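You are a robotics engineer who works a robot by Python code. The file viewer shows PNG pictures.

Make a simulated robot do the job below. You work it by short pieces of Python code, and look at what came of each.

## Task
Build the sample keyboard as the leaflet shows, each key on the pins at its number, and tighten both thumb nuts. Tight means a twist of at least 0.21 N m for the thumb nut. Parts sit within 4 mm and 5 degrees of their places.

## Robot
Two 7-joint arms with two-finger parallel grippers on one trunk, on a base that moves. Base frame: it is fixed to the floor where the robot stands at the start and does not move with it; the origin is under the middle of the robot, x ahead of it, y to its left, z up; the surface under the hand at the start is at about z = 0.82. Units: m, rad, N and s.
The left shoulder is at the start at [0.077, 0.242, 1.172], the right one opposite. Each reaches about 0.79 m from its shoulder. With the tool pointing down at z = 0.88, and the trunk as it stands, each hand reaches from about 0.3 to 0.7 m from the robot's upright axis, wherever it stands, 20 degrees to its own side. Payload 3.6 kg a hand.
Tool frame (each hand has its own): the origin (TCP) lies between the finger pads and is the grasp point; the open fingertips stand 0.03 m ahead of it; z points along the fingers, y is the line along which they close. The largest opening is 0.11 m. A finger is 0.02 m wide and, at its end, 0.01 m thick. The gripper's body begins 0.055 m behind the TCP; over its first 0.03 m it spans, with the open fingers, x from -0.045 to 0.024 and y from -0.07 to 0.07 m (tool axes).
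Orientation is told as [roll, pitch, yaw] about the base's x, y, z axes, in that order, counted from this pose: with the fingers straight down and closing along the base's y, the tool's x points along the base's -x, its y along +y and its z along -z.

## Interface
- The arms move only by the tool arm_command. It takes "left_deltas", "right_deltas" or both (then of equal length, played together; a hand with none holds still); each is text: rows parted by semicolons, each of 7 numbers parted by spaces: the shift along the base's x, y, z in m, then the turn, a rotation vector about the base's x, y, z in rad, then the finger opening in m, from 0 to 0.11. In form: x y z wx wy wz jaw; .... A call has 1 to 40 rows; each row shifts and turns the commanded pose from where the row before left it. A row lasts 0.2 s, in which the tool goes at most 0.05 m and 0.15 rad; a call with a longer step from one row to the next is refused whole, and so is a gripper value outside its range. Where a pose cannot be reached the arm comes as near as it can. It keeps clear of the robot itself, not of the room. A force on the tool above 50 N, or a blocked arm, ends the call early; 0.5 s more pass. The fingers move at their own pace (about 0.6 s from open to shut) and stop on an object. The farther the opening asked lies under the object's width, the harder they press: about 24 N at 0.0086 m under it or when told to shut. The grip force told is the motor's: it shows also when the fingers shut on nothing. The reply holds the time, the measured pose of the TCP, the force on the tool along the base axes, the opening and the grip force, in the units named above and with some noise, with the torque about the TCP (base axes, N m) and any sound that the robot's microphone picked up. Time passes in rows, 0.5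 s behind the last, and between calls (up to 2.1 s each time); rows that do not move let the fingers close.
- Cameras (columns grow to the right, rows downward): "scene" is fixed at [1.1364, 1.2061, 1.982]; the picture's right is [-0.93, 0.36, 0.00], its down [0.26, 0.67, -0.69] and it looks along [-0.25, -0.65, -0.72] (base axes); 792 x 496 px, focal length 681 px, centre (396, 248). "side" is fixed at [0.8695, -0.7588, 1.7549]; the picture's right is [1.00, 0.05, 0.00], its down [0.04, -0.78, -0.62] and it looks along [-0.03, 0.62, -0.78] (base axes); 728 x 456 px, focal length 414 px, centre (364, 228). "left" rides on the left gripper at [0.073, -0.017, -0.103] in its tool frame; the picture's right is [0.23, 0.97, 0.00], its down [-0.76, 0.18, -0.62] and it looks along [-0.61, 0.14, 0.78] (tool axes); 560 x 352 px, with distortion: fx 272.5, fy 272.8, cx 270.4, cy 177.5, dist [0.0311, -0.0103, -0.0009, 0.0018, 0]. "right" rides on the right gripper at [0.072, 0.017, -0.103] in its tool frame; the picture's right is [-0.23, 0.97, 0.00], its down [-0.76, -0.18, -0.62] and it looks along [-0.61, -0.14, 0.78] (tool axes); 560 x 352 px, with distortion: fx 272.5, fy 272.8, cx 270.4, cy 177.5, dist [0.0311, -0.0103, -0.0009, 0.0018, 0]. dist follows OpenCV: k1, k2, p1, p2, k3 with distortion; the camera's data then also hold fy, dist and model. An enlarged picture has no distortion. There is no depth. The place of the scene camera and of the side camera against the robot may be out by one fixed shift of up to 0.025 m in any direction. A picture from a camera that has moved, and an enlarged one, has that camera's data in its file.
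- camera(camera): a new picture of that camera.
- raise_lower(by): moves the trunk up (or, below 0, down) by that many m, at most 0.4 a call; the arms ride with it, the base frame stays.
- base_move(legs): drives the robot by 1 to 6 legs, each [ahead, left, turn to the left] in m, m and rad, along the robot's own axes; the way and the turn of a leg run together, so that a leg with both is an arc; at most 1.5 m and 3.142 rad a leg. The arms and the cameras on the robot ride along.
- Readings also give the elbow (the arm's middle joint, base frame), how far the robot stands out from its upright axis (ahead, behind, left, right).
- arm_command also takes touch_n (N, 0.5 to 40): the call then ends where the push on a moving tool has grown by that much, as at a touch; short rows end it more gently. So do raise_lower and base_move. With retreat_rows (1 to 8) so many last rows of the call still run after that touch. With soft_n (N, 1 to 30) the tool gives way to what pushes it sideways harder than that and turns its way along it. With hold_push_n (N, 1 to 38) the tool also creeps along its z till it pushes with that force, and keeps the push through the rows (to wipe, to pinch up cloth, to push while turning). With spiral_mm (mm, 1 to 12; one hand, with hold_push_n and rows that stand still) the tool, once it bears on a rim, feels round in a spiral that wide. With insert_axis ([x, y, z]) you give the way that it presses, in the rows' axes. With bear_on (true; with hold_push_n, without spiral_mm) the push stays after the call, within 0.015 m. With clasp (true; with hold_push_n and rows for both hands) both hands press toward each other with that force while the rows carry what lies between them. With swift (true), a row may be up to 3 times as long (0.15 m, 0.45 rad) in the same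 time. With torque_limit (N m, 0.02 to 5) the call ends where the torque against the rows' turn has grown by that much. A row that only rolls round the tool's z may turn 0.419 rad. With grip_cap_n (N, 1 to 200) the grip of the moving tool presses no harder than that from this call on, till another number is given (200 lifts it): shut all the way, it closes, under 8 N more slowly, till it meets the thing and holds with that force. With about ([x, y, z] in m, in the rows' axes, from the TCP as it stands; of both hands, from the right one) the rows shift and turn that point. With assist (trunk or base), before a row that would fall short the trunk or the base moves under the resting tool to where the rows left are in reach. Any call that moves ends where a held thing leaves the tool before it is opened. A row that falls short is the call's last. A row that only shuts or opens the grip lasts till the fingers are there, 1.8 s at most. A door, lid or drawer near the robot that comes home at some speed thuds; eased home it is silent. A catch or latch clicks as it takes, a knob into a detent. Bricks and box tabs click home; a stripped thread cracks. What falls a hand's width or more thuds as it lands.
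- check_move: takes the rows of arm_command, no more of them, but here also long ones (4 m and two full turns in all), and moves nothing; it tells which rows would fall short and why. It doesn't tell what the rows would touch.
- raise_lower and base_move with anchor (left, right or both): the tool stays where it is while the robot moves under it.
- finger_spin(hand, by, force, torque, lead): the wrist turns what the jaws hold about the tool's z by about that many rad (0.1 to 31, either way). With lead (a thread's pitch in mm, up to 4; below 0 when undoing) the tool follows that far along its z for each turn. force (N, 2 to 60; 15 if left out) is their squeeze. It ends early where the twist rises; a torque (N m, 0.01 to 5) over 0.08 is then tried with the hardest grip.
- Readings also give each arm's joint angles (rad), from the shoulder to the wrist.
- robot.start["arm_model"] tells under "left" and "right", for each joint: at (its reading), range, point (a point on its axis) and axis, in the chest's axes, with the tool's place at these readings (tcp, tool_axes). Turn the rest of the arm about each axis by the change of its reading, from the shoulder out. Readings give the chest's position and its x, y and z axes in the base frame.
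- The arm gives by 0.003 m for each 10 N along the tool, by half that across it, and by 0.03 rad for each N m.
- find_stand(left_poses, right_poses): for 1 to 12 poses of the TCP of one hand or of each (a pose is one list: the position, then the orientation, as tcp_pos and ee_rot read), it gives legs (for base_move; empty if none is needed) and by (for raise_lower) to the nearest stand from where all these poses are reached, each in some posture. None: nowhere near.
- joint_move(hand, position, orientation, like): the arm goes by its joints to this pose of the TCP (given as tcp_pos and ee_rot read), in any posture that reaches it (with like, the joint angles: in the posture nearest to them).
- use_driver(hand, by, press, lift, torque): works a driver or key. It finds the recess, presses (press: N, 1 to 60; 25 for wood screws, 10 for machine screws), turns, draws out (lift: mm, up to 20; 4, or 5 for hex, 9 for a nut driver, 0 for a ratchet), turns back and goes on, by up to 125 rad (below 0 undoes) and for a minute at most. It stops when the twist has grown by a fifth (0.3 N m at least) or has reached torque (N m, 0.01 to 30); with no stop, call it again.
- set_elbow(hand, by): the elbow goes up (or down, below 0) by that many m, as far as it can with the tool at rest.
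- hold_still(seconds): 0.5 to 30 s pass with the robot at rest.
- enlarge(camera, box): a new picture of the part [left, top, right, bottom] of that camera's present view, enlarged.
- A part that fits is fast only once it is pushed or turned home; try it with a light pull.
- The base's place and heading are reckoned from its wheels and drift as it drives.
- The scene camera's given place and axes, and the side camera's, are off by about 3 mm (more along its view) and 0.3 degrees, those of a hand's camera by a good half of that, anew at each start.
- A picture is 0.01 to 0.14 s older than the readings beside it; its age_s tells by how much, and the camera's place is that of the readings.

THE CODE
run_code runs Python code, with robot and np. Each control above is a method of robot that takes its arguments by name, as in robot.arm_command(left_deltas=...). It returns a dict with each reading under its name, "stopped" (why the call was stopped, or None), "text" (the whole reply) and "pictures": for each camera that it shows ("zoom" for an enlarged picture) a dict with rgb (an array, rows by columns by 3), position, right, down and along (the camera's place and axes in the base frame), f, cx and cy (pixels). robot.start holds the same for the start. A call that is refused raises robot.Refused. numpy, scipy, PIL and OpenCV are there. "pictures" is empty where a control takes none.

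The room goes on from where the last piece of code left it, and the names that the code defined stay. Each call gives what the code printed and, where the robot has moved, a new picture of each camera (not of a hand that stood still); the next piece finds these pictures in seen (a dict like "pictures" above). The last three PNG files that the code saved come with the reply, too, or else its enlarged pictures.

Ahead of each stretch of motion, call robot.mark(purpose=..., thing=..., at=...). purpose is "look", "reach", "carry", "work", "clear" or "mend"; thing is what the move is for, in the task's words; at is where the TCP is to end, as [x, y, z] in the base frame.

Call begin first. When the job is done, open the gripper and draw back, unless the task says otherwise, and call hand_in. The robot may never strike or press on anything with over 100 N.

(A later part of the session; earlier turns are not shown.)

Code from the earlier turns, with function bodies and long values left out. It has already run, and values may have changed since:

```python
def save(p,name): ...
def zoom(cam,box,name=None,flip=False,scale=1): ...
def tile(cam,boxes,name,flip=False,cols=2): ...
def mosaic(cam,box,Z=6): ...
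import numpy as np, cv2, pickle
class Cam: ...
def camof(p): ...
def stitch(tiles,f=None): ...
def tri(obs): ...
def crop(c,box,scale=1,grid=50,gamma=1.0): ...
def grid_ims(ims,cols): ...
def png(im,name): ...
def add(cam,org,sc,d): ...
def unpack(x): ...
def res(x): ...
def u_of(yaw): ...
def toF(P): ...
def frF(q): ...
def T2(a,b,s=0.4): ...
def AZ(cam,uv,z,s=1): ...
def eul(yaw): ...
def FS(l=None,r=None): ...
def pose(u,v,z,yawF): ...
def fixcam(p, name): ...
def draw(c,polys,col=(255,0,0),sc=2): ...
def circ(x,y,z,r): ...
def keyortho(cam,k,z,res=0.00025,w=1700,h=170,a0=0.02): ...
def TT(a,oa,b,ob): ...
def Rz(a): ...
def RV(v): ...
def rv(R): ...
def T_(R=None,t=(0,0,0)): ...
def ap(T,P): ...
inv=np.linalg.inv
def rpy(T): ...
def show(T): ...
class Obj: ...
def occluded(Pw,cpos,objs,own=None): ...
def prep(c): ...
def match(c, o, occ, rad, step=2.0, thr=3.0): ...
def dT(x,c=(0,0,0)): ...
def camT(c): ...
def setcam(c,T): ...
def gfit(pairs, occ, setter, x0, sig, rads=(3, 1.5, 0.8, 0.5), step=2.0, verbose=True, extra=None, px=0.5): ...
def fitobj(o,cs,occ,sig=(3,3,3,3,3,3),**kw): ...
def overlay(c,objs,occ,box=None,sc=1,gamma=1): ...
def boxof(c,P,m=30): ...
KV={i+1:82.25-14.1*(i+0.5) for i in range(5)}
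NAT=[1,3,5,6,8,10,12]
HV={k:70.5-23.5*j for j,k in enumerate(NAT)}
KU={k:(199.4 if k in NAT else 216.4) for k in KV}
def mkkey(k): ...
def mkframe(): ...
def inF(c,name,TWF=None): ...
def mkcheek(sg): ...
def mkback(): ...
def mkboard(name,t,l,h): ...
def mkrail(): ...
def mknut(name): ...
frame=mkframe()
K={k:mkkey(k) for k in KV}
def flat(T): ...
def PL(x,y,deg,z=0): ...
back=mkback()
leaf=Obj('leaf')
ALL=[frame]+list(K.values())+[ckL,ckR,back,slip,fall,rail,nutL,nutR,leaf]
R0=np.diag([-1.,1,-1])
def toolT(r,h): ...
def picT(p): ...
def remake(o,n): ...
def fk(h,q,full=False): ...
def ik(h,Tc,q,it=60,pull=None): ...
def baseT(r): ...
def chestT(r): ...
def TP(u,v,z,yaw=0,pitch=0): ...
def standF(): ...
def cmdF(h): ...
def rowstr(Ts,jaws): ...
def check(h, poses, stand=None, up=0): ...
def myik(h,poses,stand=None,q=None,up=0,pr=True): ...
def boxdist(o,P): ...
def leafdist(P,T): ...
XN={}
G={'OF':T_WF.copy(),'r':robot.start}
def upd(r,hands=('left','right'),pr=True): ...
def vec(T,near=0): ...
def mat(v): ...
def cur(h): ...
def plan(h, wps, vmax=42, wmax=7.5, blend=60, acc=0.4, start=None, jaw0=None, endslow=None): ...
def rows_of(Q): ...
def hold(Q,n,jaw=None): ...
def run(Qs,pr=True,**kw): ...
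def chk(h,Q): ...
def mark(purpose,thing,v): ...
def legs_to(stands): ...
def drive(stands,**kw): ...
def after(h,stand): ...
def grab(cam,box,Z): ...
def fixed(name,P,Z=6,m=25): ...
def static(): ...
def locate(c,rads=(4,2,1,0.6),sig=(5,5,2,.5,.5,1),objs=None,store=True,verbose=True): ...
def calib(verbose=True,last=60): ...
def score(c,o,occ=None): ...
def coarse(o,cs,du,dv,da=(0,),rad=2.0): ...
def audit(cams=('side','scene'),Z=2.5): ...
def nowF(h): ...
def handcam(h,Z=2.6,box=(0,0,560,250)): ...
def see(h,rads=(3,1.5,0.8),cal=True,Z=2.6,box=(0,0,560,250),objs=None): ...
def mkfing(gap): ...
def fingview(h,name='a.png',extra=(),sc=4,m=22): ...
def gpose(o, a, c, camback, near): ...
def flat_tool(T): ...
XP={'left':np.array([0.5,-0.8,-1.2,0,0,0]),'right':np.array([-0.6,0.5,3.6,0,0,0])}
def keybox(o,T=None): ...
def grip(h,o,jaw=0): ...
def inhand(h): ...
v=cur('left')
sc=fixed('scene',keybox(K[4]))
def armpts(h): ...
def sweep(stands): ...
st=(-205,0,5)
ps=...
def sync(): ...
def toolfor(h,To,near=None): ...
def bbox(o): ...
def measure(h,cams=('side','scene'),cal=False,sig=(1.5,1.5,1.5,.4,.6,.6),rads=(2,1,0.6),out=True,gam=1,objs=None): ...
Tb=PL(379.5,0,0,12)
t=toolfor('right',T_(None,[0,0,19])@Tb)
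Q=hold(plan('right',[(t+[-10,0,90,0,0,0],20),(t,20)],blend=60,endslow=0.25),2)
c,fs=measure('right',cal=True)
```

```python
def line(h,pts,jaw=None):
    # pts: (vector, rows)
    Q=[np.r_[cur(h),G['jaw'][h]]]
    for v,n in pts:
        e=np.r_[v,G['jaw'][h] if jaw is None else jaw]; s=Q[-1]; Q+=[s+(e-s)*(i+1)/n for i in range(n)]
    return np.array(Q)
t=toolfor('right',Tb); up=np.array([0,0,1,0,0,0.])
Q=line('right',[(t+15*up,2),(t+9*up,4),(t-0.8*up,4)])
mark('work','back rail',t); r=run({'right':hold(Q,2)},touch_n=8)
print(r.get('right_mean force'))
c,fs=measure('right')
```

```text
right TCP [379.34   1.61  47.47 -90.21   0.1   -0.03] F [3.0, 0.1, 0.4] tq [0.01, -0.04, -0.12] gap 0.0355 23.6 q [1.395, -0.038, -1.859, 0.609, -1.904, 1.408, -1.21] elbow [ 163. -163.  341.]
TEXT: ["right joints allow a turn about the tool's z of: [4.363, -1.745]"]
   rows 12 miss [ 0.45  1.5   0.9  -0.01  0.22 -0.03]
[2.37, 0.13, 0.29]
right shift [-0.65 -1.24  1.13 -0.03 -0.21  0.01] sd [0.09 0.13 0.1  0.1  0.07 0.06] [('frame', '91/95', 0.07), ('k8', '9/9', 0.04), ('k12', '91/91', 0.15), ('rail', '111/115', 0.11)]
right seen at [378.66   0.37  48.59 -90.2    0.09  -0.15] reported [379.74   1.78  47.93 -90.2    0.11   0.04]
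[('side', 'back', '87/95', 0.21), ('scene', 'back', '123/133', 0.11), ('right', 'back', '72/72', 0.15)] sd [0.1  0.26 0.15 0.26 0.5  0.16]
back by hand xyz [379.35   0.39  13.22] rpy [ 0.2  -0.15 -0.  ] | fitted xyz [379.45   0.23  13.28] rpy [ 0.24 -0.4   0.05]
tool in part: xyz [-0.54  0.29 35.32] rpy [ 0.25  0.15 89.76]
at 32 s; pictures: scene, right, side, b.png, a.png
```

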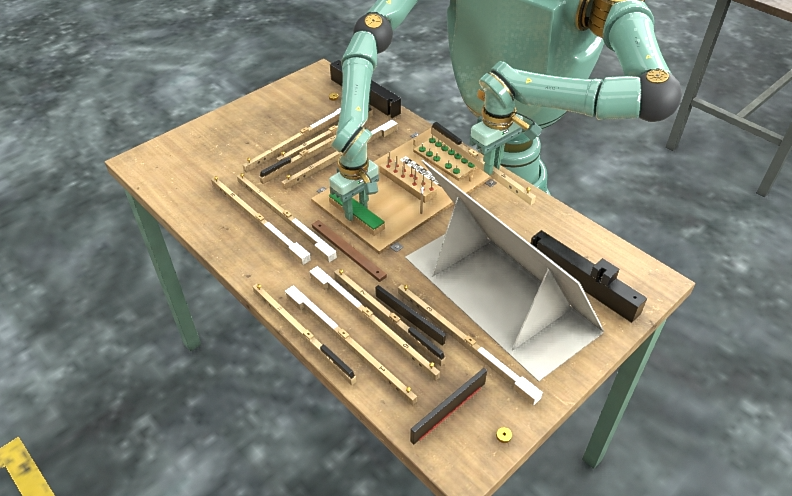

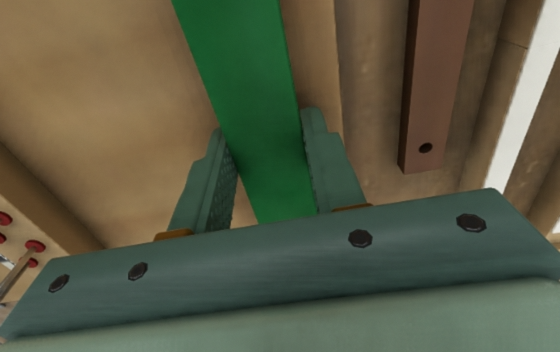

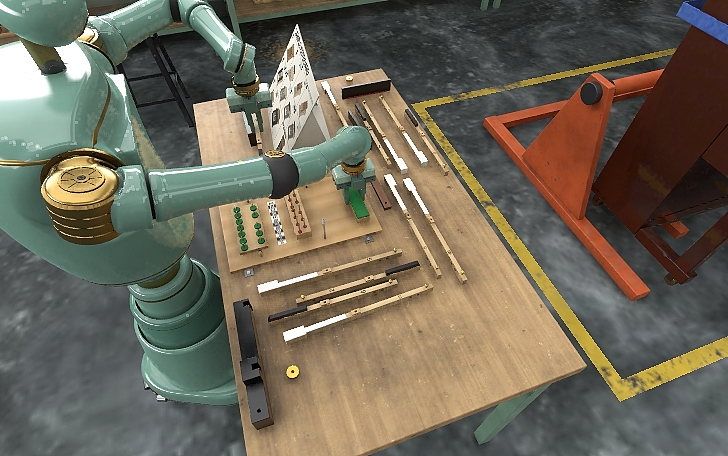

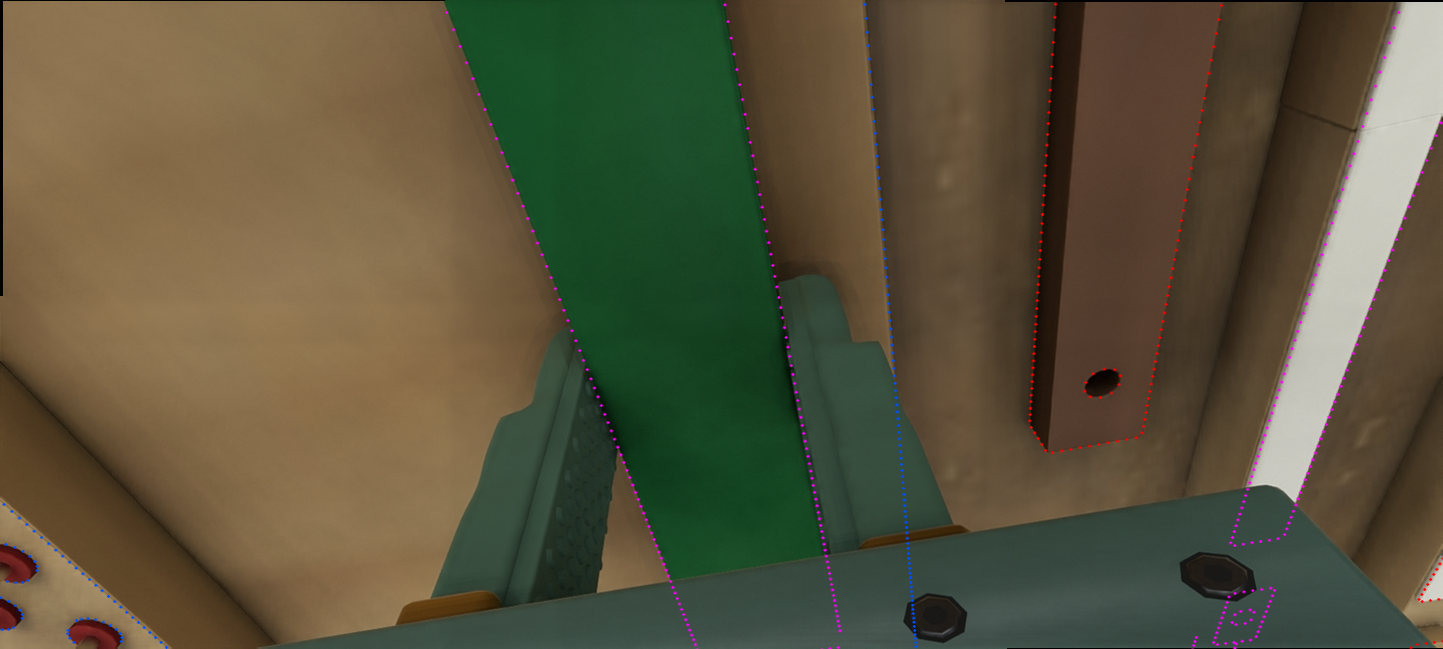

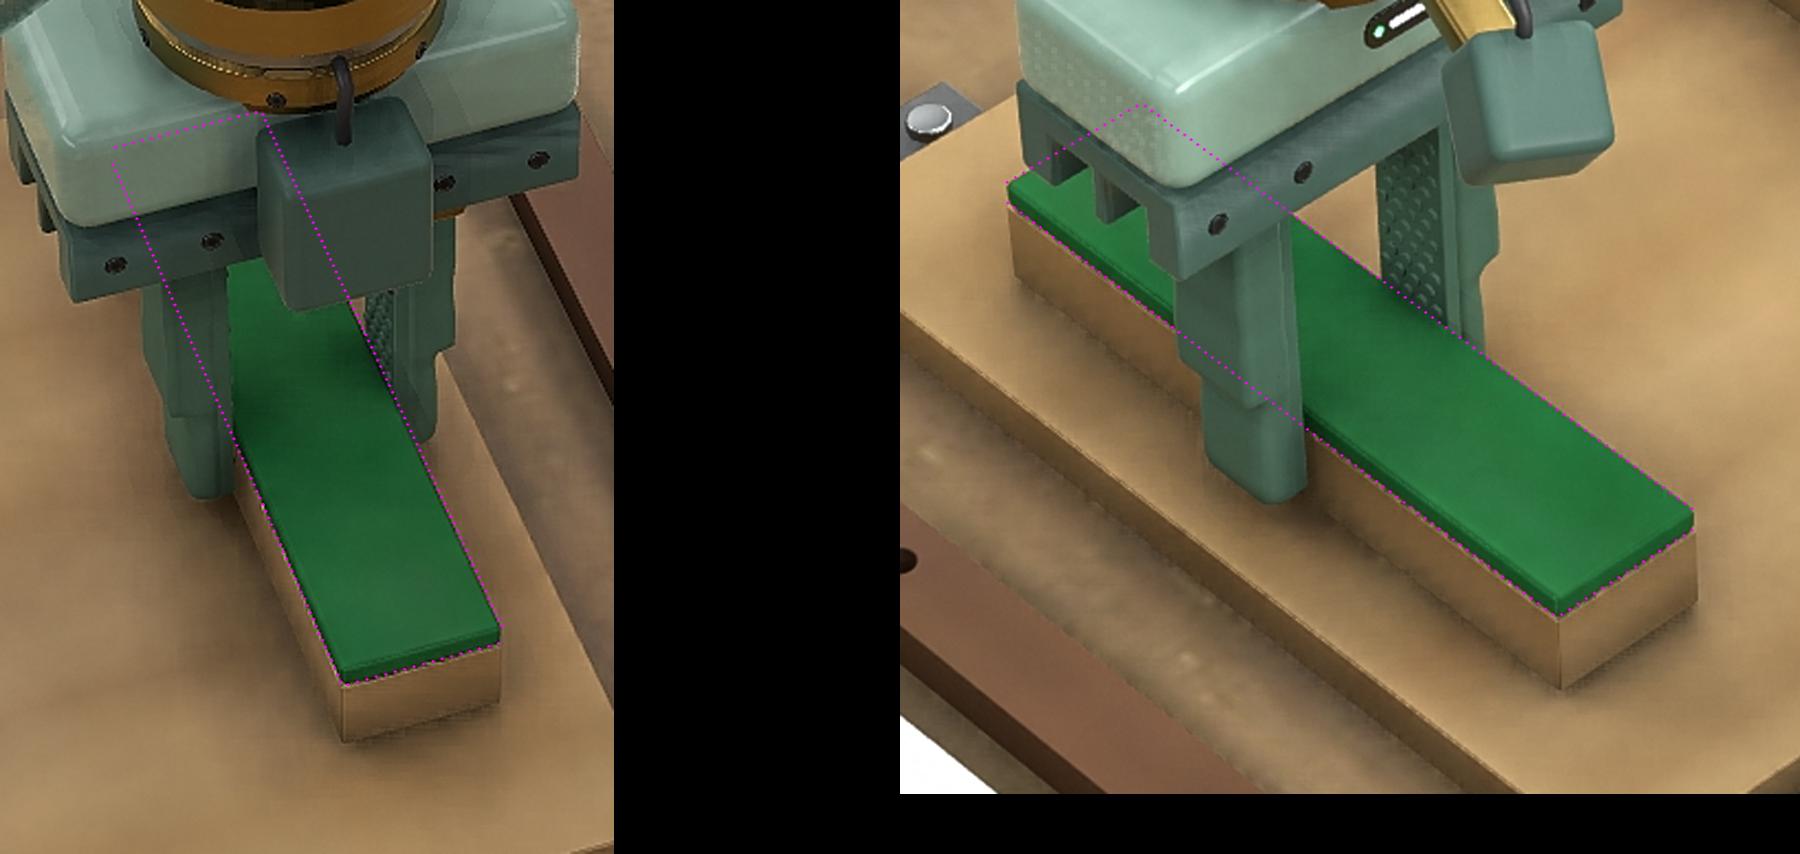

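```python
XP['right'][1]=0.1
v=cur('right'); mark('work','back rail',v-2*up)
r=run({'right':hold(line('right',[(v-2.3*up,2)]),2)},touch_n=8); print(r.get('right_mean force'))
def release(h,jaw):
    o=G['held'].pop(h); return o
v=cur('right'); g=gpose(K[2],60,41,True,0); print(g)
Q0=hold(np.r_[v,20][None],1,48)
mark('clear','back rail',v+60*up); r=run({'right':Q0},pr=False); release('right',48); back.T=Tb.copy()
Q=hold(plan('right',[(v+100*up+[-10,-10,0,0,0,0],44),(g+95*up,20),(g+32*up,20)],blend=70,endslow=0.3),2); print(chk('right',Q)); print(np.round(Q[:,[0,1,2,3,6]]))
mark('reach','key 2',g); r=run({'right':Q})
c=see('right')
fs=[fixed(n,bbox(back)) for n in ('side','scene')]; fitobj(back,fs,ALL,sig=(2,2,2,1,1,1),rads=(2,1,.6)); print(show(back.T))
png(overlay(c,static(),ALL),'b.png')
```

```text
right TCP [377.59  -1.19  47.43 -90.15  -0.05  -0.25] F [0.8, -0.1, 3.8] tq [-0.08, -0.12, -0.07] gap 0.0355 24.4 q [1.391, -0.047, -1.861, 0.59, -1.902, 1.41, -1.218] elbow [ 165. -160.  342.]
TEXT: ["right joints allow a turn about the tool's z of: [4.363, -1.745]"]
   rows 4 miss [-1.06 -1.56  1.14  0.04 -0.14 -0.1 ]
[1.4, -1.36, 2.99]
[ 268.898  -267.9038   41.       -0.0052    0.        0.    ]
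TEXT: ["right joints allow a turn about the tool's z of: [4.363, -1.745]"]
every row is in reach
[[ 380.    1.   48.  -90.   48.]
 [ 378.   -1.   58.  -90.   48.]
 [ 375.   -4.   83.  -90.   47.]
 [ 369.  -13.  121.  -88.   45.]
 [ 359.  -34.  144.  -82.   42.]
 [ 351.  -55.  145.  -75.   40.]
 [ 343.  -75.  145.  -68.   38.]
 [ 335.  -95.  144.  -61.   36.]
 [ 328. -115.  143.  -54.   34.]
 [ 320. -135.  142.  -47.   32.]
 [ 312. -155.  141.  -40.   31.]
 [ 304. -175.  140.  -32.   29.]
 [ 297. -196.  139.  -25.   27.]
 [ 289. -216.  138.  -18.   25.]
 [ 281. -236.  137.  -11.   23.]
 [ 274. -256.  127.   -4.   21.]
 [ 269. -267.   99.   -0.   20.]
 [ 269. -268.   80.   -0.   20.]
 [ 269. -268.   73.   -0.   20.]
 [ 269. -268.   73.   -0.   20.]
 [ 269. -268.   73.   -0.   20.]]
right TCP [ 267.12 -270.84   71.69    0.16   -0.07   -0.21] F [-0.9, 0.3, 0.2] tq [-0.01, 0.03, 0.03] gap 0.0208 0.1 q [1.67, 0.918, -2.155, 1.73, -1.991, 1.173, -2.539] elbow [ 100. -443.  417.]
TEXT: ["right joints allow a turn about the tool's z of: [6.109, -0.524]"]
   rows 20 miss [-1.78 -2.93 -1.31  0.16 -0.07 -0.21]
right shift [ 0.71  0.77 -0.61 -0.27  0.47 -0.07] sd [0.08 0.04 0.08 0.08 0.13 0.06] [('frame', '84/92', 0.05), ('k2', '114/114', 0.06), ('k5', '147/156', 0.09), ('k9', '110/110', 0.04), ('k10', '137/140', 0.1), ('back', '2/2', 0.25), ('rail', '5/5', 0.16)]
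X left [ 0.29 -0.5  -1.25  0.04 -0.21 -0.04] right [-0.78  0.63  3.65 -0.23  0.06 -0.11] OF xyz [449.39 -93.37 820.37] rpy [ 0.01 -0.01 22.49]
   right 2 [ 0.03  0.09  0.11  0.29 -0.11  0.03]
right seen at [ 268.3  -269.82   71.01    0.15   -0.17    0.03] reported [ 268.29 -269.78   71.18    0.15   -0.06   -0.01]
[('side', 'back', '164/164', 0.25), ('scene', 'back', '196/196', 0.08)] sd [0.14 0.16 0.12 0.18 0.58 0.15]
xyz [379.69   0.37  12.14] rpy [ 0.11 -0.52 -0.02]
at 39 s; pictures: scene, right, side, b.png
```

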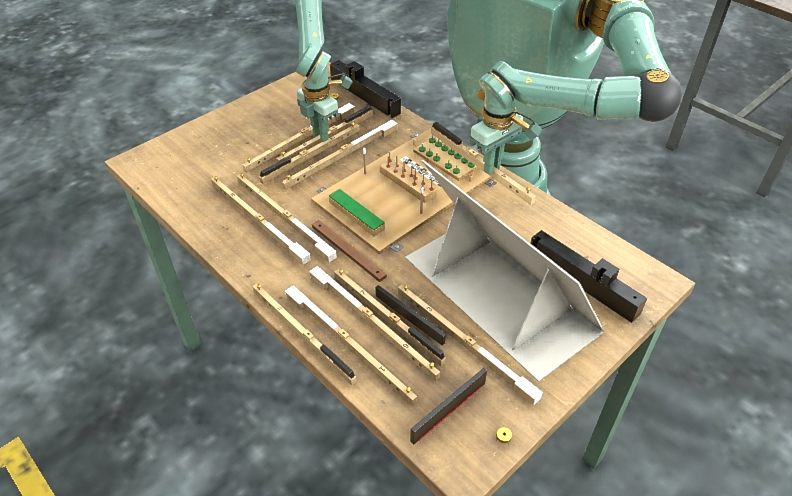

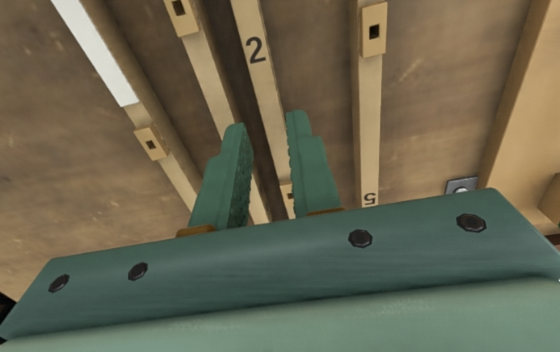

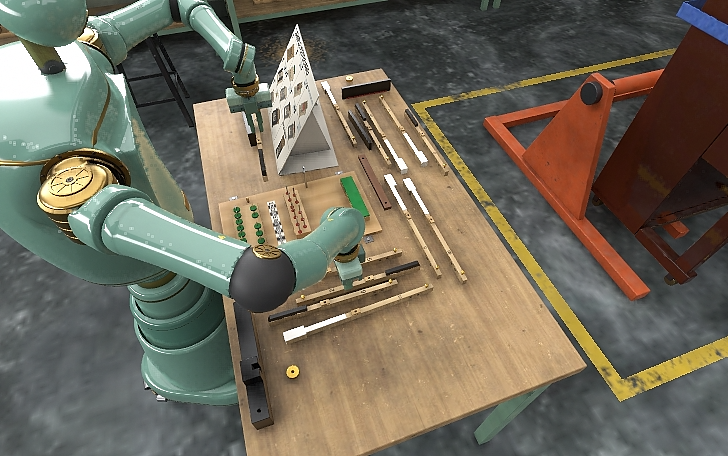

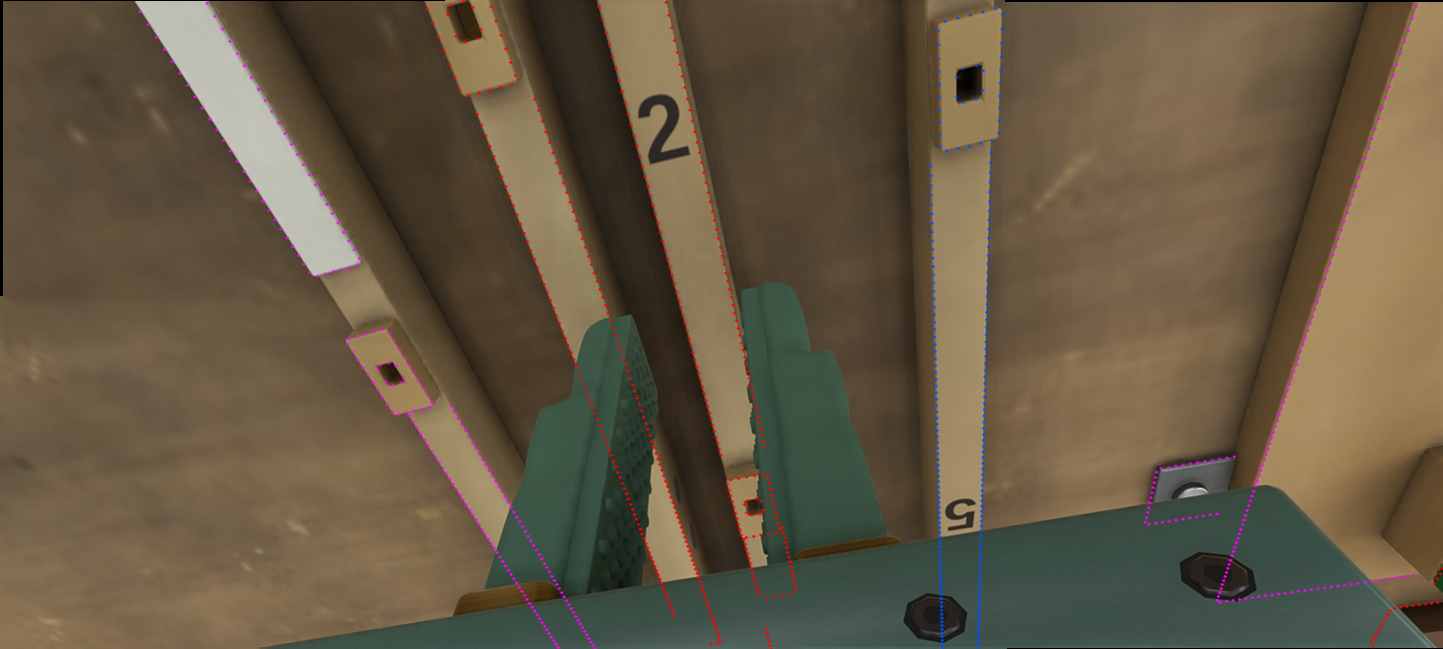

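```python
back.T=PL(379.6,0.3,0,12)
def partpts(o):
    P=[]
    for lo,hi in o.boxes:
        n=np.maximum(2,((hi-lo)/15).astype(int)+1)
        P+=[[a,b,c] for a in np.linspace(lo[0],hi[0],n[0]) for b in np.linspace(lo[1],hi[1],n[1]) for c in (lo[2],hi[2])]
    return np.array(P)
def gripperpts(jaw):
    P=[[x,s*y,z] for x in (-10,10) for s in (1,-1) for y,z in ((jaw/2,30),(jaw/2+11,30),(jaw/2+11,12),(jaw/2+16,8),(jaw/2+19,-20),(jaw/2+22,-50))]
    P+=[[x,y,-55] for x in (-45,-10,24) for y in np.linspace(-70,70,8)]+[[x,y,-85] for x in (55,92) for y in (-35,0,35)]
    return np.array(P,float)
def vet(h,Q,skip=(),pr=True):
    o=G['held'].get(h); PP=partpts(o) if o else None
    R=myik(h,[mat(q) for q in Q],pr=False); rows=[]
    others=[b for b in ALL if b is not o and b is not leaf and b not in skip]
    ch=inv(G['OF'])@chestT(G['r'])
    for q,(qq,P) in zip(Q,R):
        T=mat(q); gp=ap(T,gripperpts(max(q[6],12) if o is None else G['r'][h+'_finger_gap']*1000))
        d=[(boxdist(b,gp).min(),b.name) for b in others]; row=[leafdist(P,T),min(d)]
        if o:
            W=ap(T@G['inhand'][h],PP); Wc=ap(inv(ch),W)
            row+=[boxdist(leaf,W).min(),min((boxdist(b,W).min(),b.name) for b in others),(np.hypot(Wc[:,0]/1.0,Wc[:,1]/1.1)-175).min()]
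        rows.append(row)
    f=lambda x: '%.0f'%x if not isinstance(x,tuple) else '%.0f%s'%(x[0],x[1])
    if pr:
        for j,n in enumerate(['arm-leaf','grip-obj','part-leaf','part-obj','part-chest'][:len(rows[0])]): print(n,' '.join(f(r[j]) for r in rows))
        print(chk(h,Q),'j7',np.round([R[0][0][6],R[-1][0][6]],2),'j4',np.round([min(r[0][3] for r in R),max(r[0][3] for r in R)],2))
def seat(k,dz=0,tilt=0,dv=0,yaw=0): return T_(Rz(np.radians(yaw))@RV([0,-np.radians(tilt),0]),[KU[k],KV[k]+dv,36.9+dz])
c=see('left'); sync()
t=toolfor('left',seat(4,38),-180); print(t,cur('left'))
Q=hold(plan('left',[([185,95,180,-108],0),([255,38,165,-170],0),(t+20*up,0),(t,0)],blend=50,endslow=0.25),2); vet('left',Q)
```

```text
left shift [-2.27  0.13  0.28  0.33  0.06  0.1 ] sd [0.24 0.16 0.41 0.33 0.11 0.1 ] [('frame', '371/399', 0.09), ('k8', '4/7', 0.16), ('k12', '26/31', 0.07), ('back', '83/85', 0.1), ('rail', '56/62', 0.28)]
X left [ 0.43 -0.6  -1.31  0.07 -0.17  0.04] right [-0.79  0.81  3.72 -0.23  0.09 -0.01] OF xyz [449.53 -92.86 820.23] rpy [ 0.01 -0.01 22.41]
   left 2 [ 1.48 -0.09 -0.13 -0.28 -0.03 -0.05]
left seen at [161.91 220.9  191.95 -94.56   0.12  -0.12] reported [163.3  220.93 192.1  -94.58   0.11  -0.14]
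[ 275.6233   33.5029  115.3781 -179.8659   -0.1662   -0.099 ] [161.9119 220.8953 191.9533 -94.5628   0.1245  -0.1155]
arm-leaf 81 78 71 73 88 84 74 67 65 67 74 84 82 75 69 66 66 66 66
grip-obj 148frame 139frame 119frame 94frame 78frame 70frame 65frame 63frame 62frame 59frame 55frame 54frame 55frame 54frame 50frame 48frame 46frame 46frame 46frame
part-leaf 94 91 78 58 34 10 0 12 37 60 84 107 128 142 148 149 150 150 150
part-obj 94frame 93frame 90frame 83frame 75frame 61frame 49frame 40frame 37frame 36frame 40frame 48frame 56frame 47frame 30frame 15frame 9frame 9frame 9frame
part-chest 158 156 152 148 144 132 118 105 94 85 79 76 78 87 98 103 103 103 103
every row is in reach j7 [ 0.12 -1.45] j4 [1.3  2.15]
at 39 s; pictures: scene, side, 373_zoom.png, 374_zoom.png, 375_zoom.png
```

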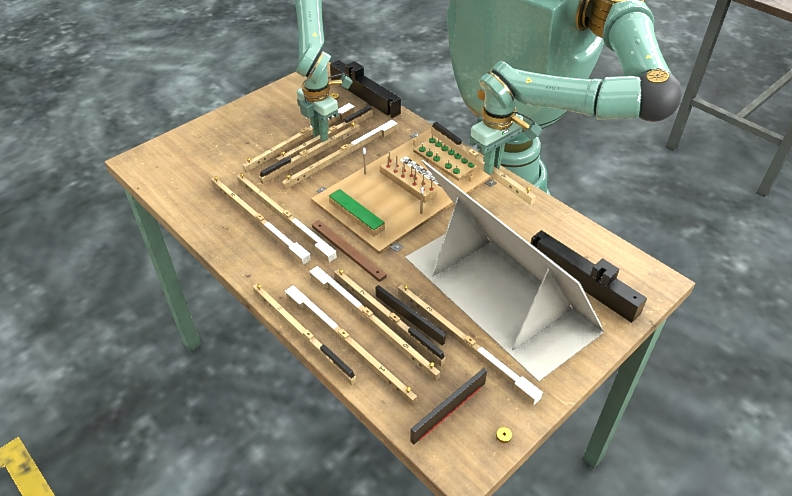

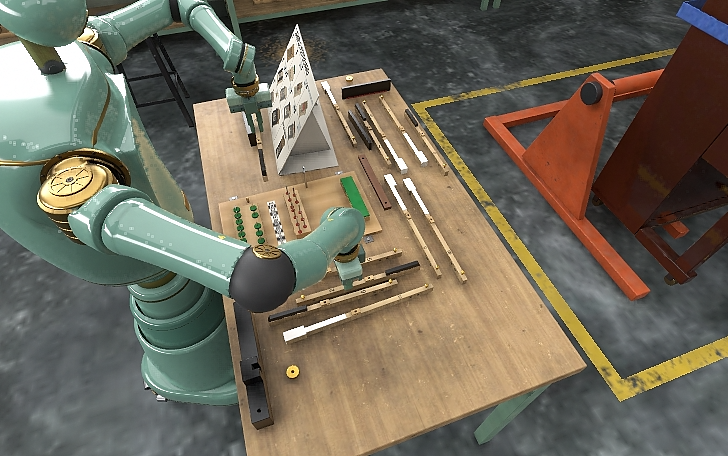

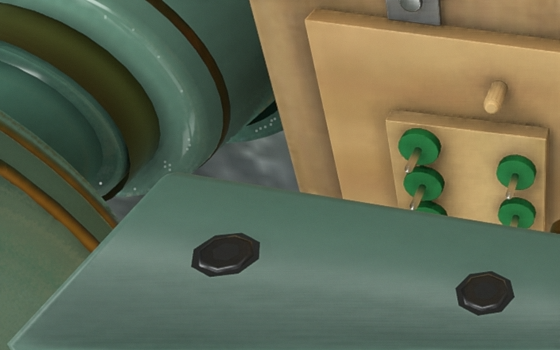

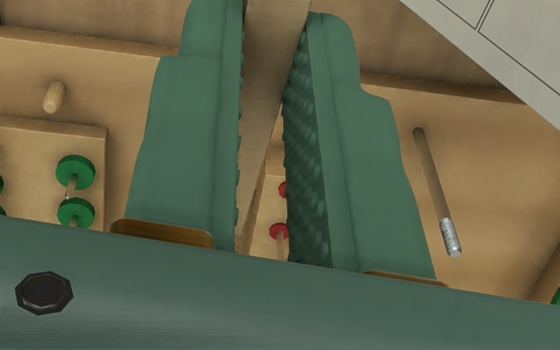

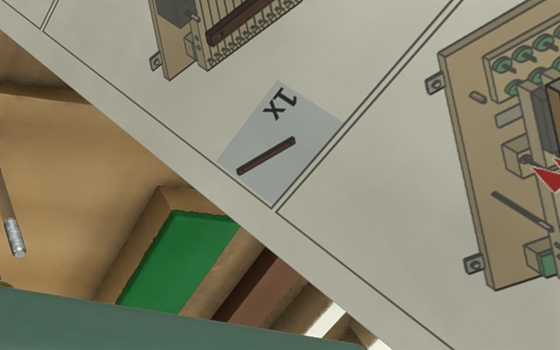

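```python
Q=hold(plan('left',[([180,50,185,-104],0),([250,30,170,-168],0),(t+20*up,0),(t,0)],blend=45,endslow=0.25),3); vet('left',Q)
def pinerr(k):
    o=K[k]; Ti=inv(o.T); out=[]
    for nm,(x,y),p in (('bal',(KU[k],KV[k]),[0,0,0]),('front',((48.5,HV[k]) if k in NAT else (94.4,KV[k])),o.fp)):
        W=ap(o.T,p); out.append('%s du %.2f dv %.2f z %.1f'%(nm,W[0]-x,W[1]-y,W[2]))
    print('key',k,' | '.join(out))
ok=min(boxdist(leaf,ap(mat(q)@G['inhand']['left'],partpts(K[4]))).min() for q in Q)>25
if ok:
    mark('carry','key 4',t-38*up); r=run({'left':Q})
    c,fs=measure('left',cal=True); pinerr(4)
```

```text
arm-leaf 81 79 74 78 94 116 111 102 95 90 89 90 94 100 91 79 70 66 66 66 66 66
grip-obj 148frame 140frame 122frame 101frame 91frame 89frame 87frame 85frame 83frame 82frame 78frame 73frame 70frame 68frame 65frame 58frame 51frame 48frame 46frame 46frame 46frame 46frame
part-leaf 94 93 85 74 62 47 34 30 34 45 63 83 102 120 138 147 149 149 150 150 150 150
part-obj 94frame 93frame 91frame 88frame 83frame 79frame 62frame 51frame 45frame 43frame 43frame 47frame 54frame 62frame 59frame 46frame 29frame 14frame 9frame 9frame 9frame 9frame
part-chest 158 157 155 155 158 162 154 139 123 109 96 86 78 74 76 86 97 103 103 103 103 103
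every row is in reach j7 [ 0.12 -1.45] j4 [1.3  2.15]
left TCP [ 275.68   31.68  115.56 -179.71   -0.2     0.15] F [-0.3, 0.0, -2.0] tq [-0.03, -0.01, -0.01] gap 0.0114 23.8 q [1.33, 0.096, -1.504, 1.29, 1.819, -1.824, -1.457] elbow [124. 277. 333.]
TEXT: ["left joints allow a turn about the tool's z of: [1.571, -4.887]"]
   rows 21 miss [ 0.06 -1.82  0.18  0.16 -0.03  0.25]
left shift [ 1.98  2.57 -0.37  0.16 -0.41 -0.13] sd [0.14 0.07 0.11 0.06 0.11 0.06] [('frame', '405/488', 0.08), ('k2', '73/73', 0.16), ('k5', '140/143', 0.16), ('k9', '39/39', 0.14)]
X left [ 0.38 -1.05 -1.17  0.1  -0.12  0.04] right [-0.82  0.67  3.56 -0.2   0.11 -0.02] OF xyz [449.4  -93.14 820.48] rpy [-0.    0.   22.44]
   left 2 [-0.28 -2.03  0.26 -0.15  0.3   0.05]
left seen at [ 277.49   33.64  115.34 -179.79   -0.13    0.01] reported [ 277.28   31.73  115.64 -179.75   -0.21    0.11]
[('side', 'k4', '267/272', 0.12), ('scene', 'k4', '248/253', 0.18), ('left', 'k4', '74/77', 0.25)] sd [0.11 0.06 0.07 0.38 0.07 0.06]
k4 by hand xyz [218.19  32.98  74.97] rpy [0.04 0.11 0.08] | fitted xyz [216.63  32.95  73.47] rpy [0.03 0.41 0.39]
tool in part: xyz [60.57  0.29 42.31] rpy [-0.15 -0.4  -0.17]
key 4 bal du 0.23 dv 0.05 z 73.5 | front du 0.23 dv -0.78 z 74.3
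at 43 s; pictures: scene, left, side, b.png, a.png
```

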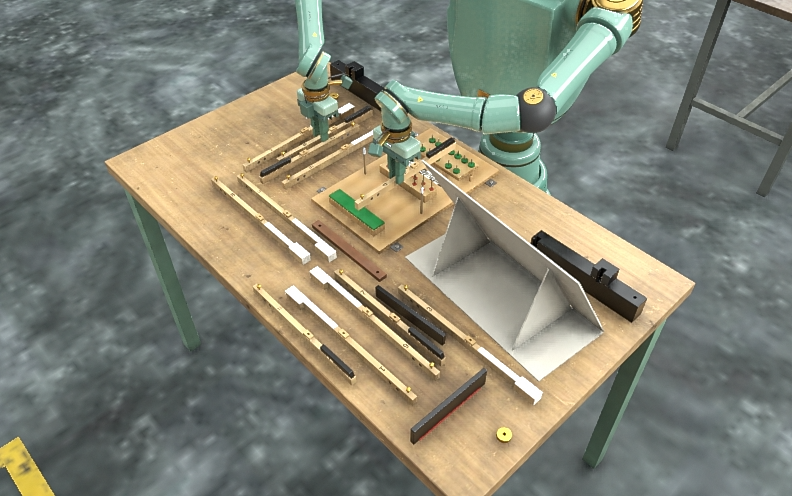

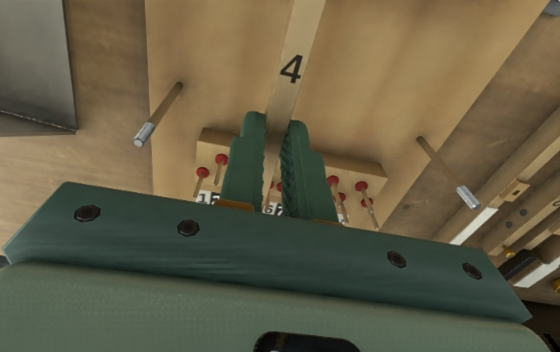

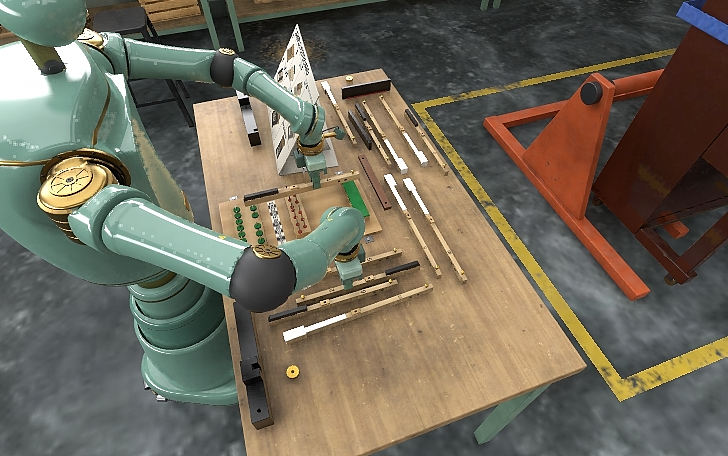

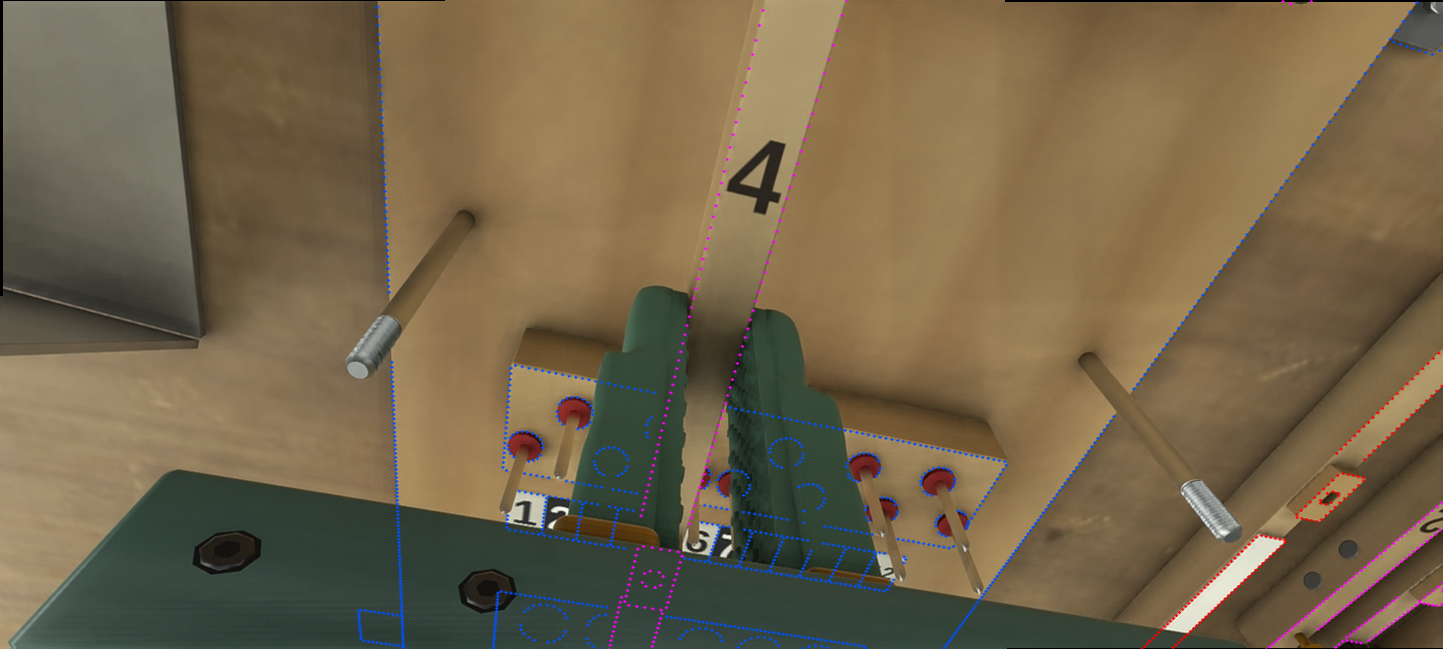

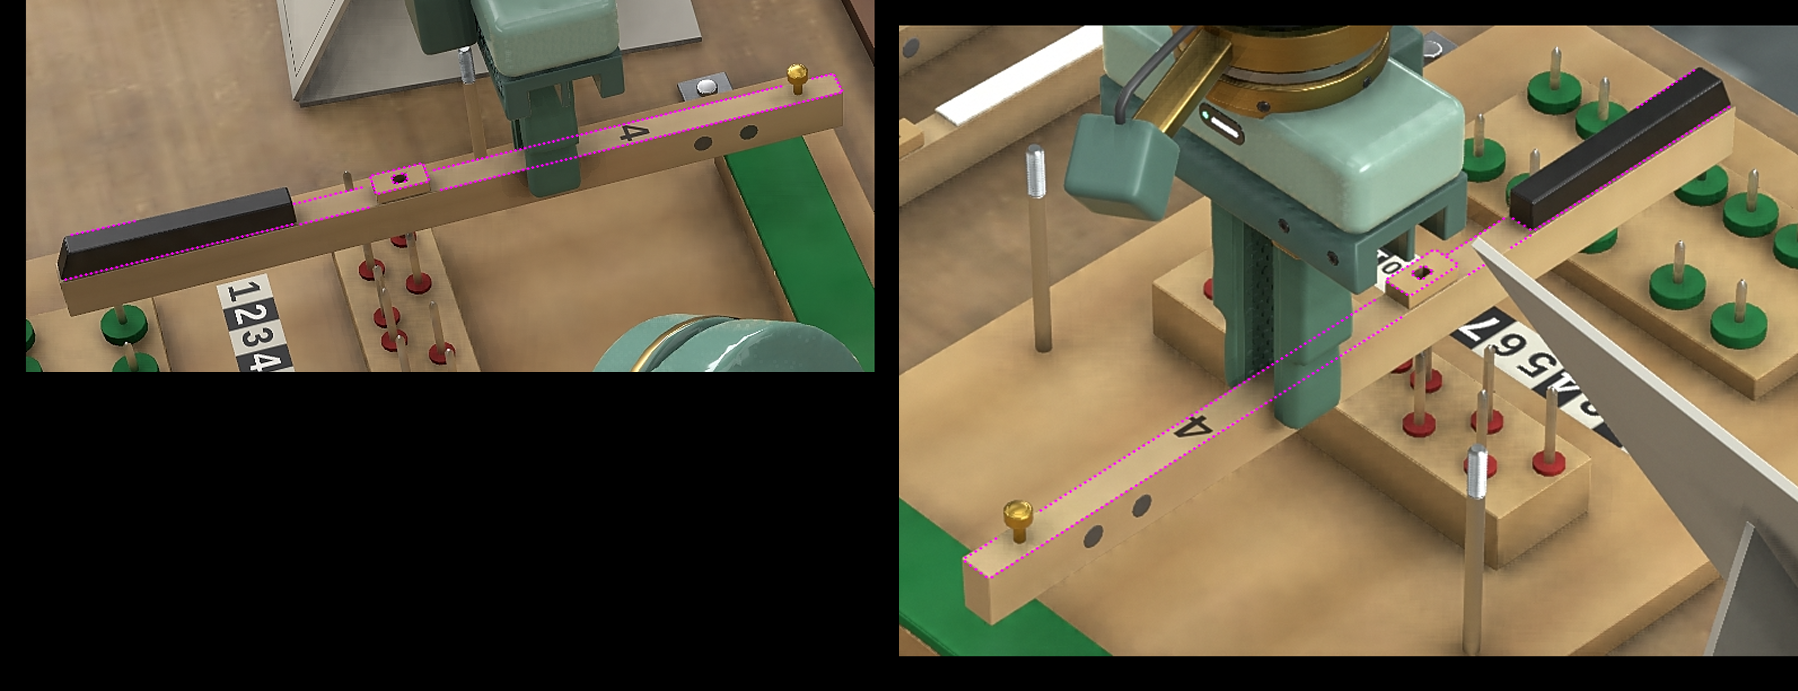

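```python
def tk(h,k,dz,tilt=0,dv=0,yaw=0): return toolfor(h,seat(k,dz,tilt,dv,yaw))
Q=hold(line('left',[(tk('left',4,33),2),(tk('left',4,26),5),(tk('left',4,11),5)]),2)
mark('work','key 4',tk('left',4,0)); r=run({'left':Q},touch_n=3); print(r.get('left_mean force'))
c,fs=measure('left'); pinerr(4)
```

```text
left TCP [ 276.06   35.15   90.12 -180.3    -0.13   -0.64] F [1.2, -0.5, -1.2] tq [-0.01, -0.03, 0.02] gap 0.0114 24.6 q [1.281, 0.089, -1.513, 1.264, 1.744, -1.773, -1.499] elbow [119. 275. 317.]
TEXT: ["left joints allow a turn about the tool's z of: [1.396, -4.887]"]
   rows 14 miss [-0.9   1.95 -0.09 -0.13  0.03 -0.23]
[0.21, -0.45, -1.02]
left shift [ 0.31 -1.67  0.52  0.06 -0.04  0.06] sd [0.14 0.08 0.1  0.06 0.09 0.06] [('frame', '333/414', 0.07), ('k2', '18/18', 0.16), ('k5', '72/73', 0.14), ('back', '3/3', 0.28)]
left seen at [ 276.35   33.44   90.65 -180.27   -0.09   -0.66] reported [ 275.8    33.2    90.42 -180.27   -0.2    -0.54]
[('side', 'k4', '270/285', 0.07), ('scene', 'k4', '239/242', 0.12), ('left', 'k4', '72/82', 0.05)] sd [0.11 0.05 0.07 0.38 0.08 0.07]
k4 by hand xyz [215.97  33.3   48.06] rpy [ 0.07 -0.26 -0.1 ] | fitted xyz [216.16  33.45  47.75] rpy [-0.   -0.43 -0.07]
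tool in part: xyz [60.51  0.06 42.45] rpy [-0.09 -0.24 -0.2 ]
key 4 bal du -0.24 dv 0.55 z 47.8 | front du -0.24 dv 0.69 z 46.8
at 46 s; pictures: scene, left, side, b.png, a.png
```

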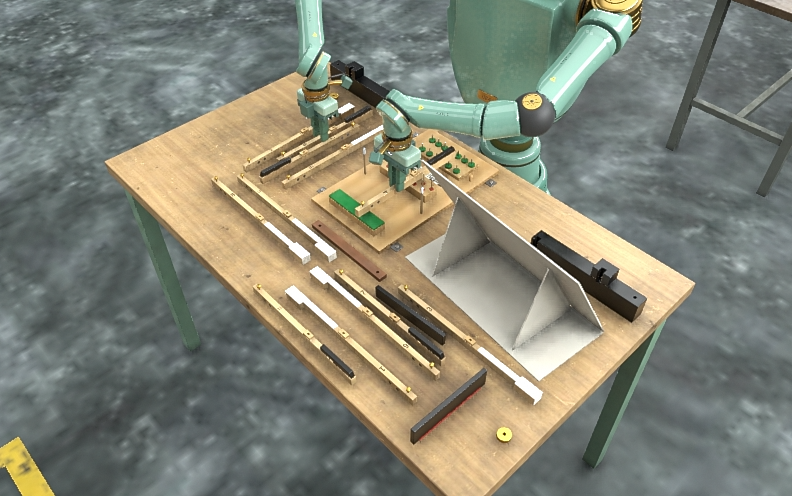

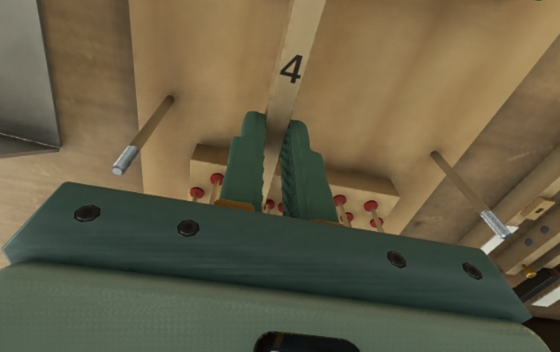

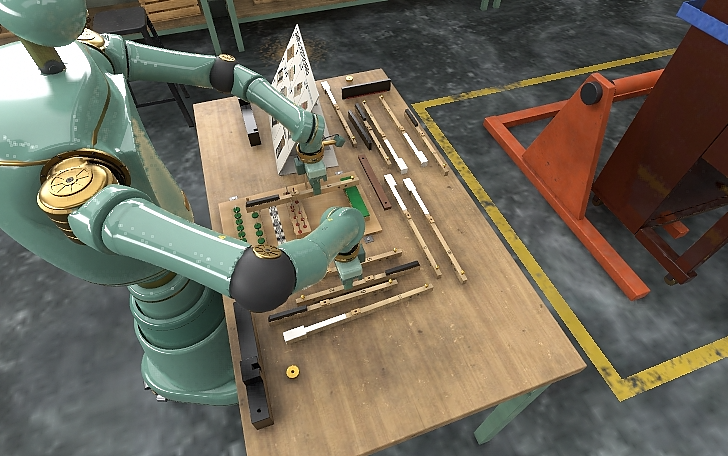

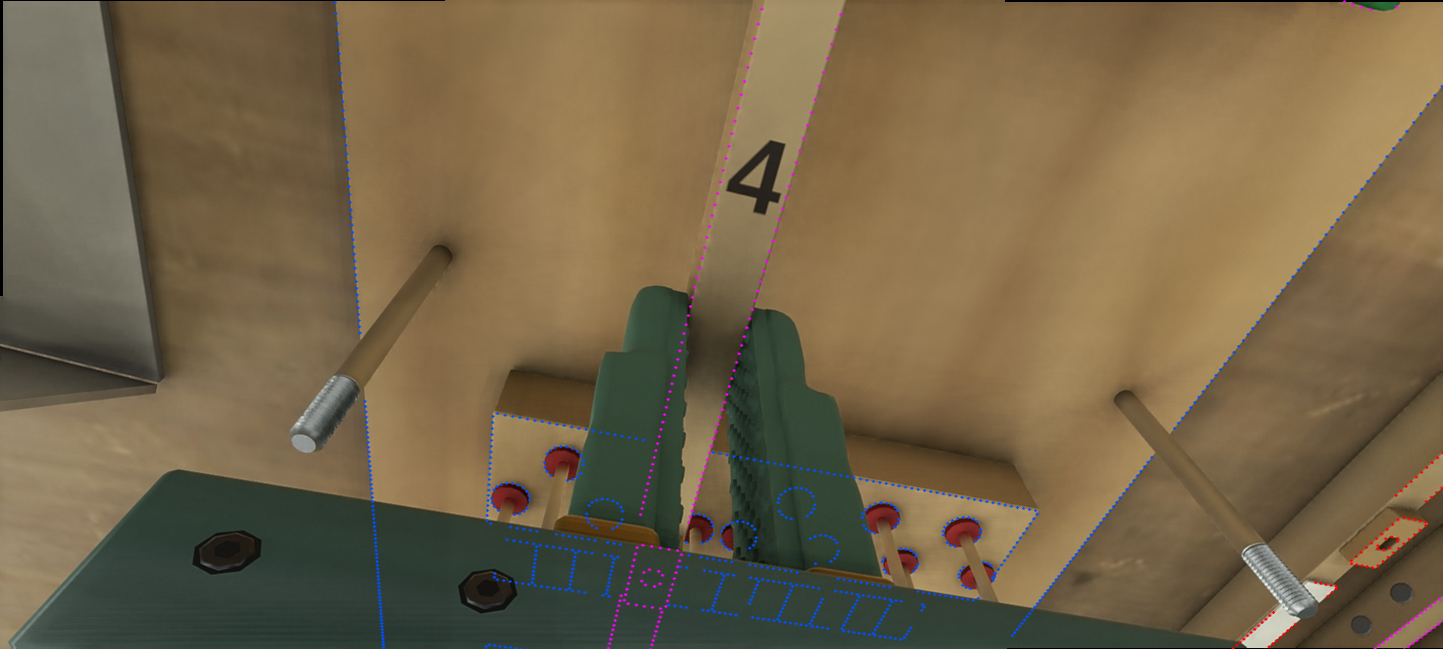

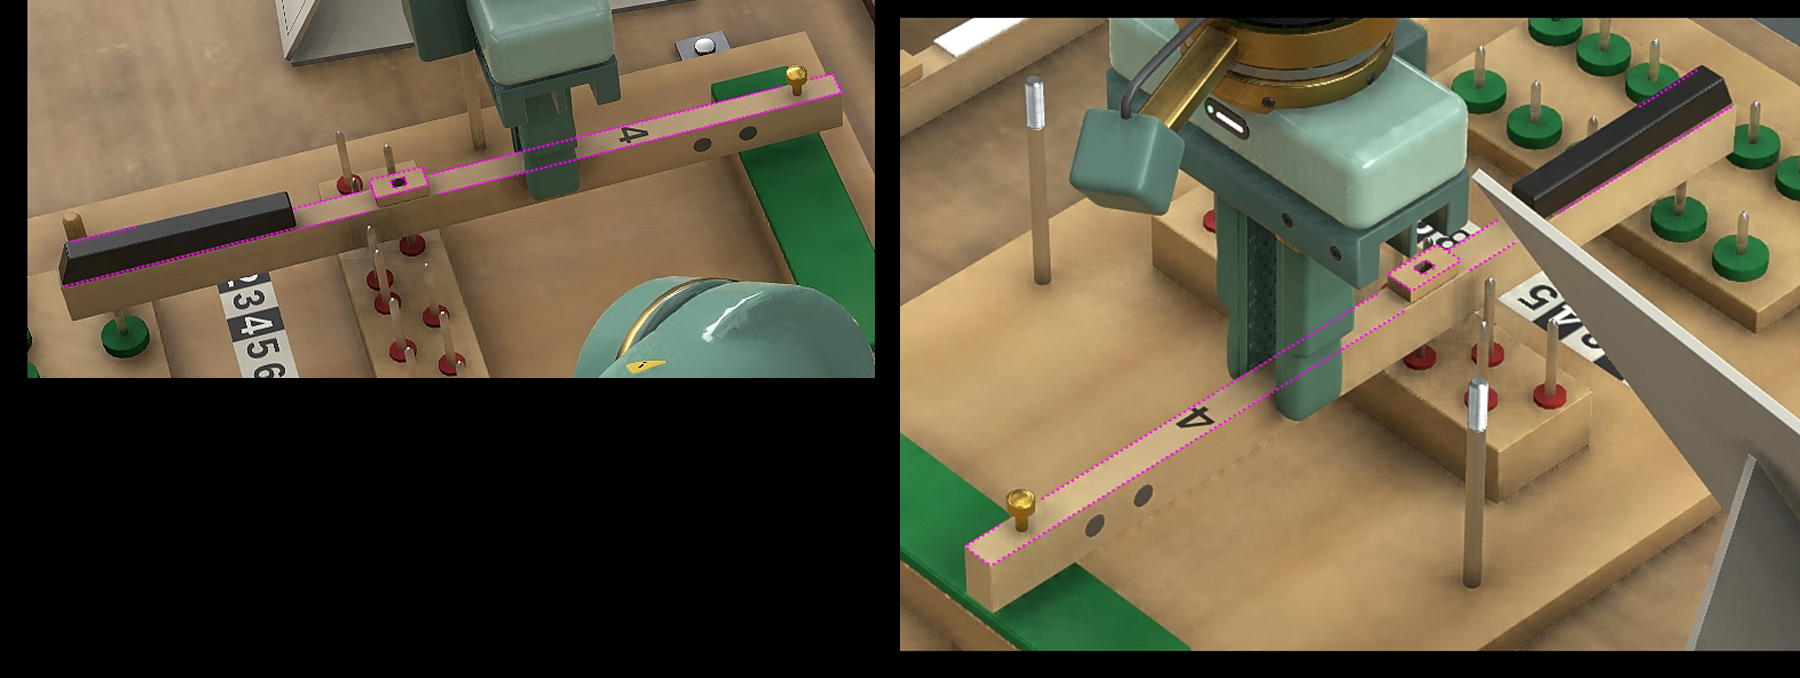

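```python
_run0=run
def run(Qs,pr=True,**kw):
    r=_run0(Qs,False,**kw)
    for h,Q in Qs.items():
        rep=cur(h)
        if not r['stopped']: G['D'][h]=T_(None,Q[-1,:3]-rep[:3])@G['D'][h]
        if pr: print(h,'rows',len(Q)-1,'read-cmd',np.round(rep-Q[-1,:6],2),'F',r.get(h+'_mean force',r[h+'_wrist_force']),'tq',r[h+'_torque'],'gap',r[h+'_finger_gap'],'q',r[h+'_joint angles'],'elbow',np.round(ap(inv(G['OF']),np.array(r[h+'_elbow'])*1000)))
    sync(); return r
Q=hold(line('left',[(tk('left',4,9),2),(tk('left',4,4),4),(tk('left',4,0.3),3)]),2)
r=run({'left':Q},touch_n=3)
c,fs=measure('left'); pinerr(4)
```

```text
TEXT: ["left joints allow a turn about the tool's z of: [1.396, -4.887]"]
left rows 11 read-cmd [ 0.73 -0.53  0.75 -0.13  0.1   0.18] F [0.38, 0.45, -0.6] tq [0.02, -0.01, 0.0] gap 0.0114 q [1.264, 0.073, -1.513, 1.223, 1.73, -1.758, -1.531] elbow [117. 272. 310.]
left shift [ 0.36 -0.47  0.41 -0.11  0.01  0.05] sd [0.14 0.09 0.11 0.07 0.1  0.07] [('frame', '278/382', 0.08), ('k5', '48/48', 0.07), ('back', '5/5', 0.32)]
left seen at [ 277.28   32.54   80.06 -180.3    -0.05   -0.04] reported [ 277.07   32.17   80.16 -180.33   -0.1     0.08]
[('side', 'k4', '262/284', 0.14), ('scene', 'k4', '235/238', 0.17), ('left', 'k4', '78/108', 0.11)] sd [0.12 0.06 0.07 0.38 0.08 0.07]
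k4 by hand xyz [216.63  32.61  37.82] rpy [ 0.04  0.19 -0.1 ] | fitted xyz [216.67  32.57  37.69] rpy [-0.05  0.18 -0.04]
tool in part: xyz [60.47 -0.03 42.56] rpy [ 0.   -0.23 -0.26]
key 4 bal du 0.27 dv -0.33 z 37.7 | front du 0.27 dv -0.24 z 38.1
at 49 s; pictures: scene, left, side, b.png, a.png
```

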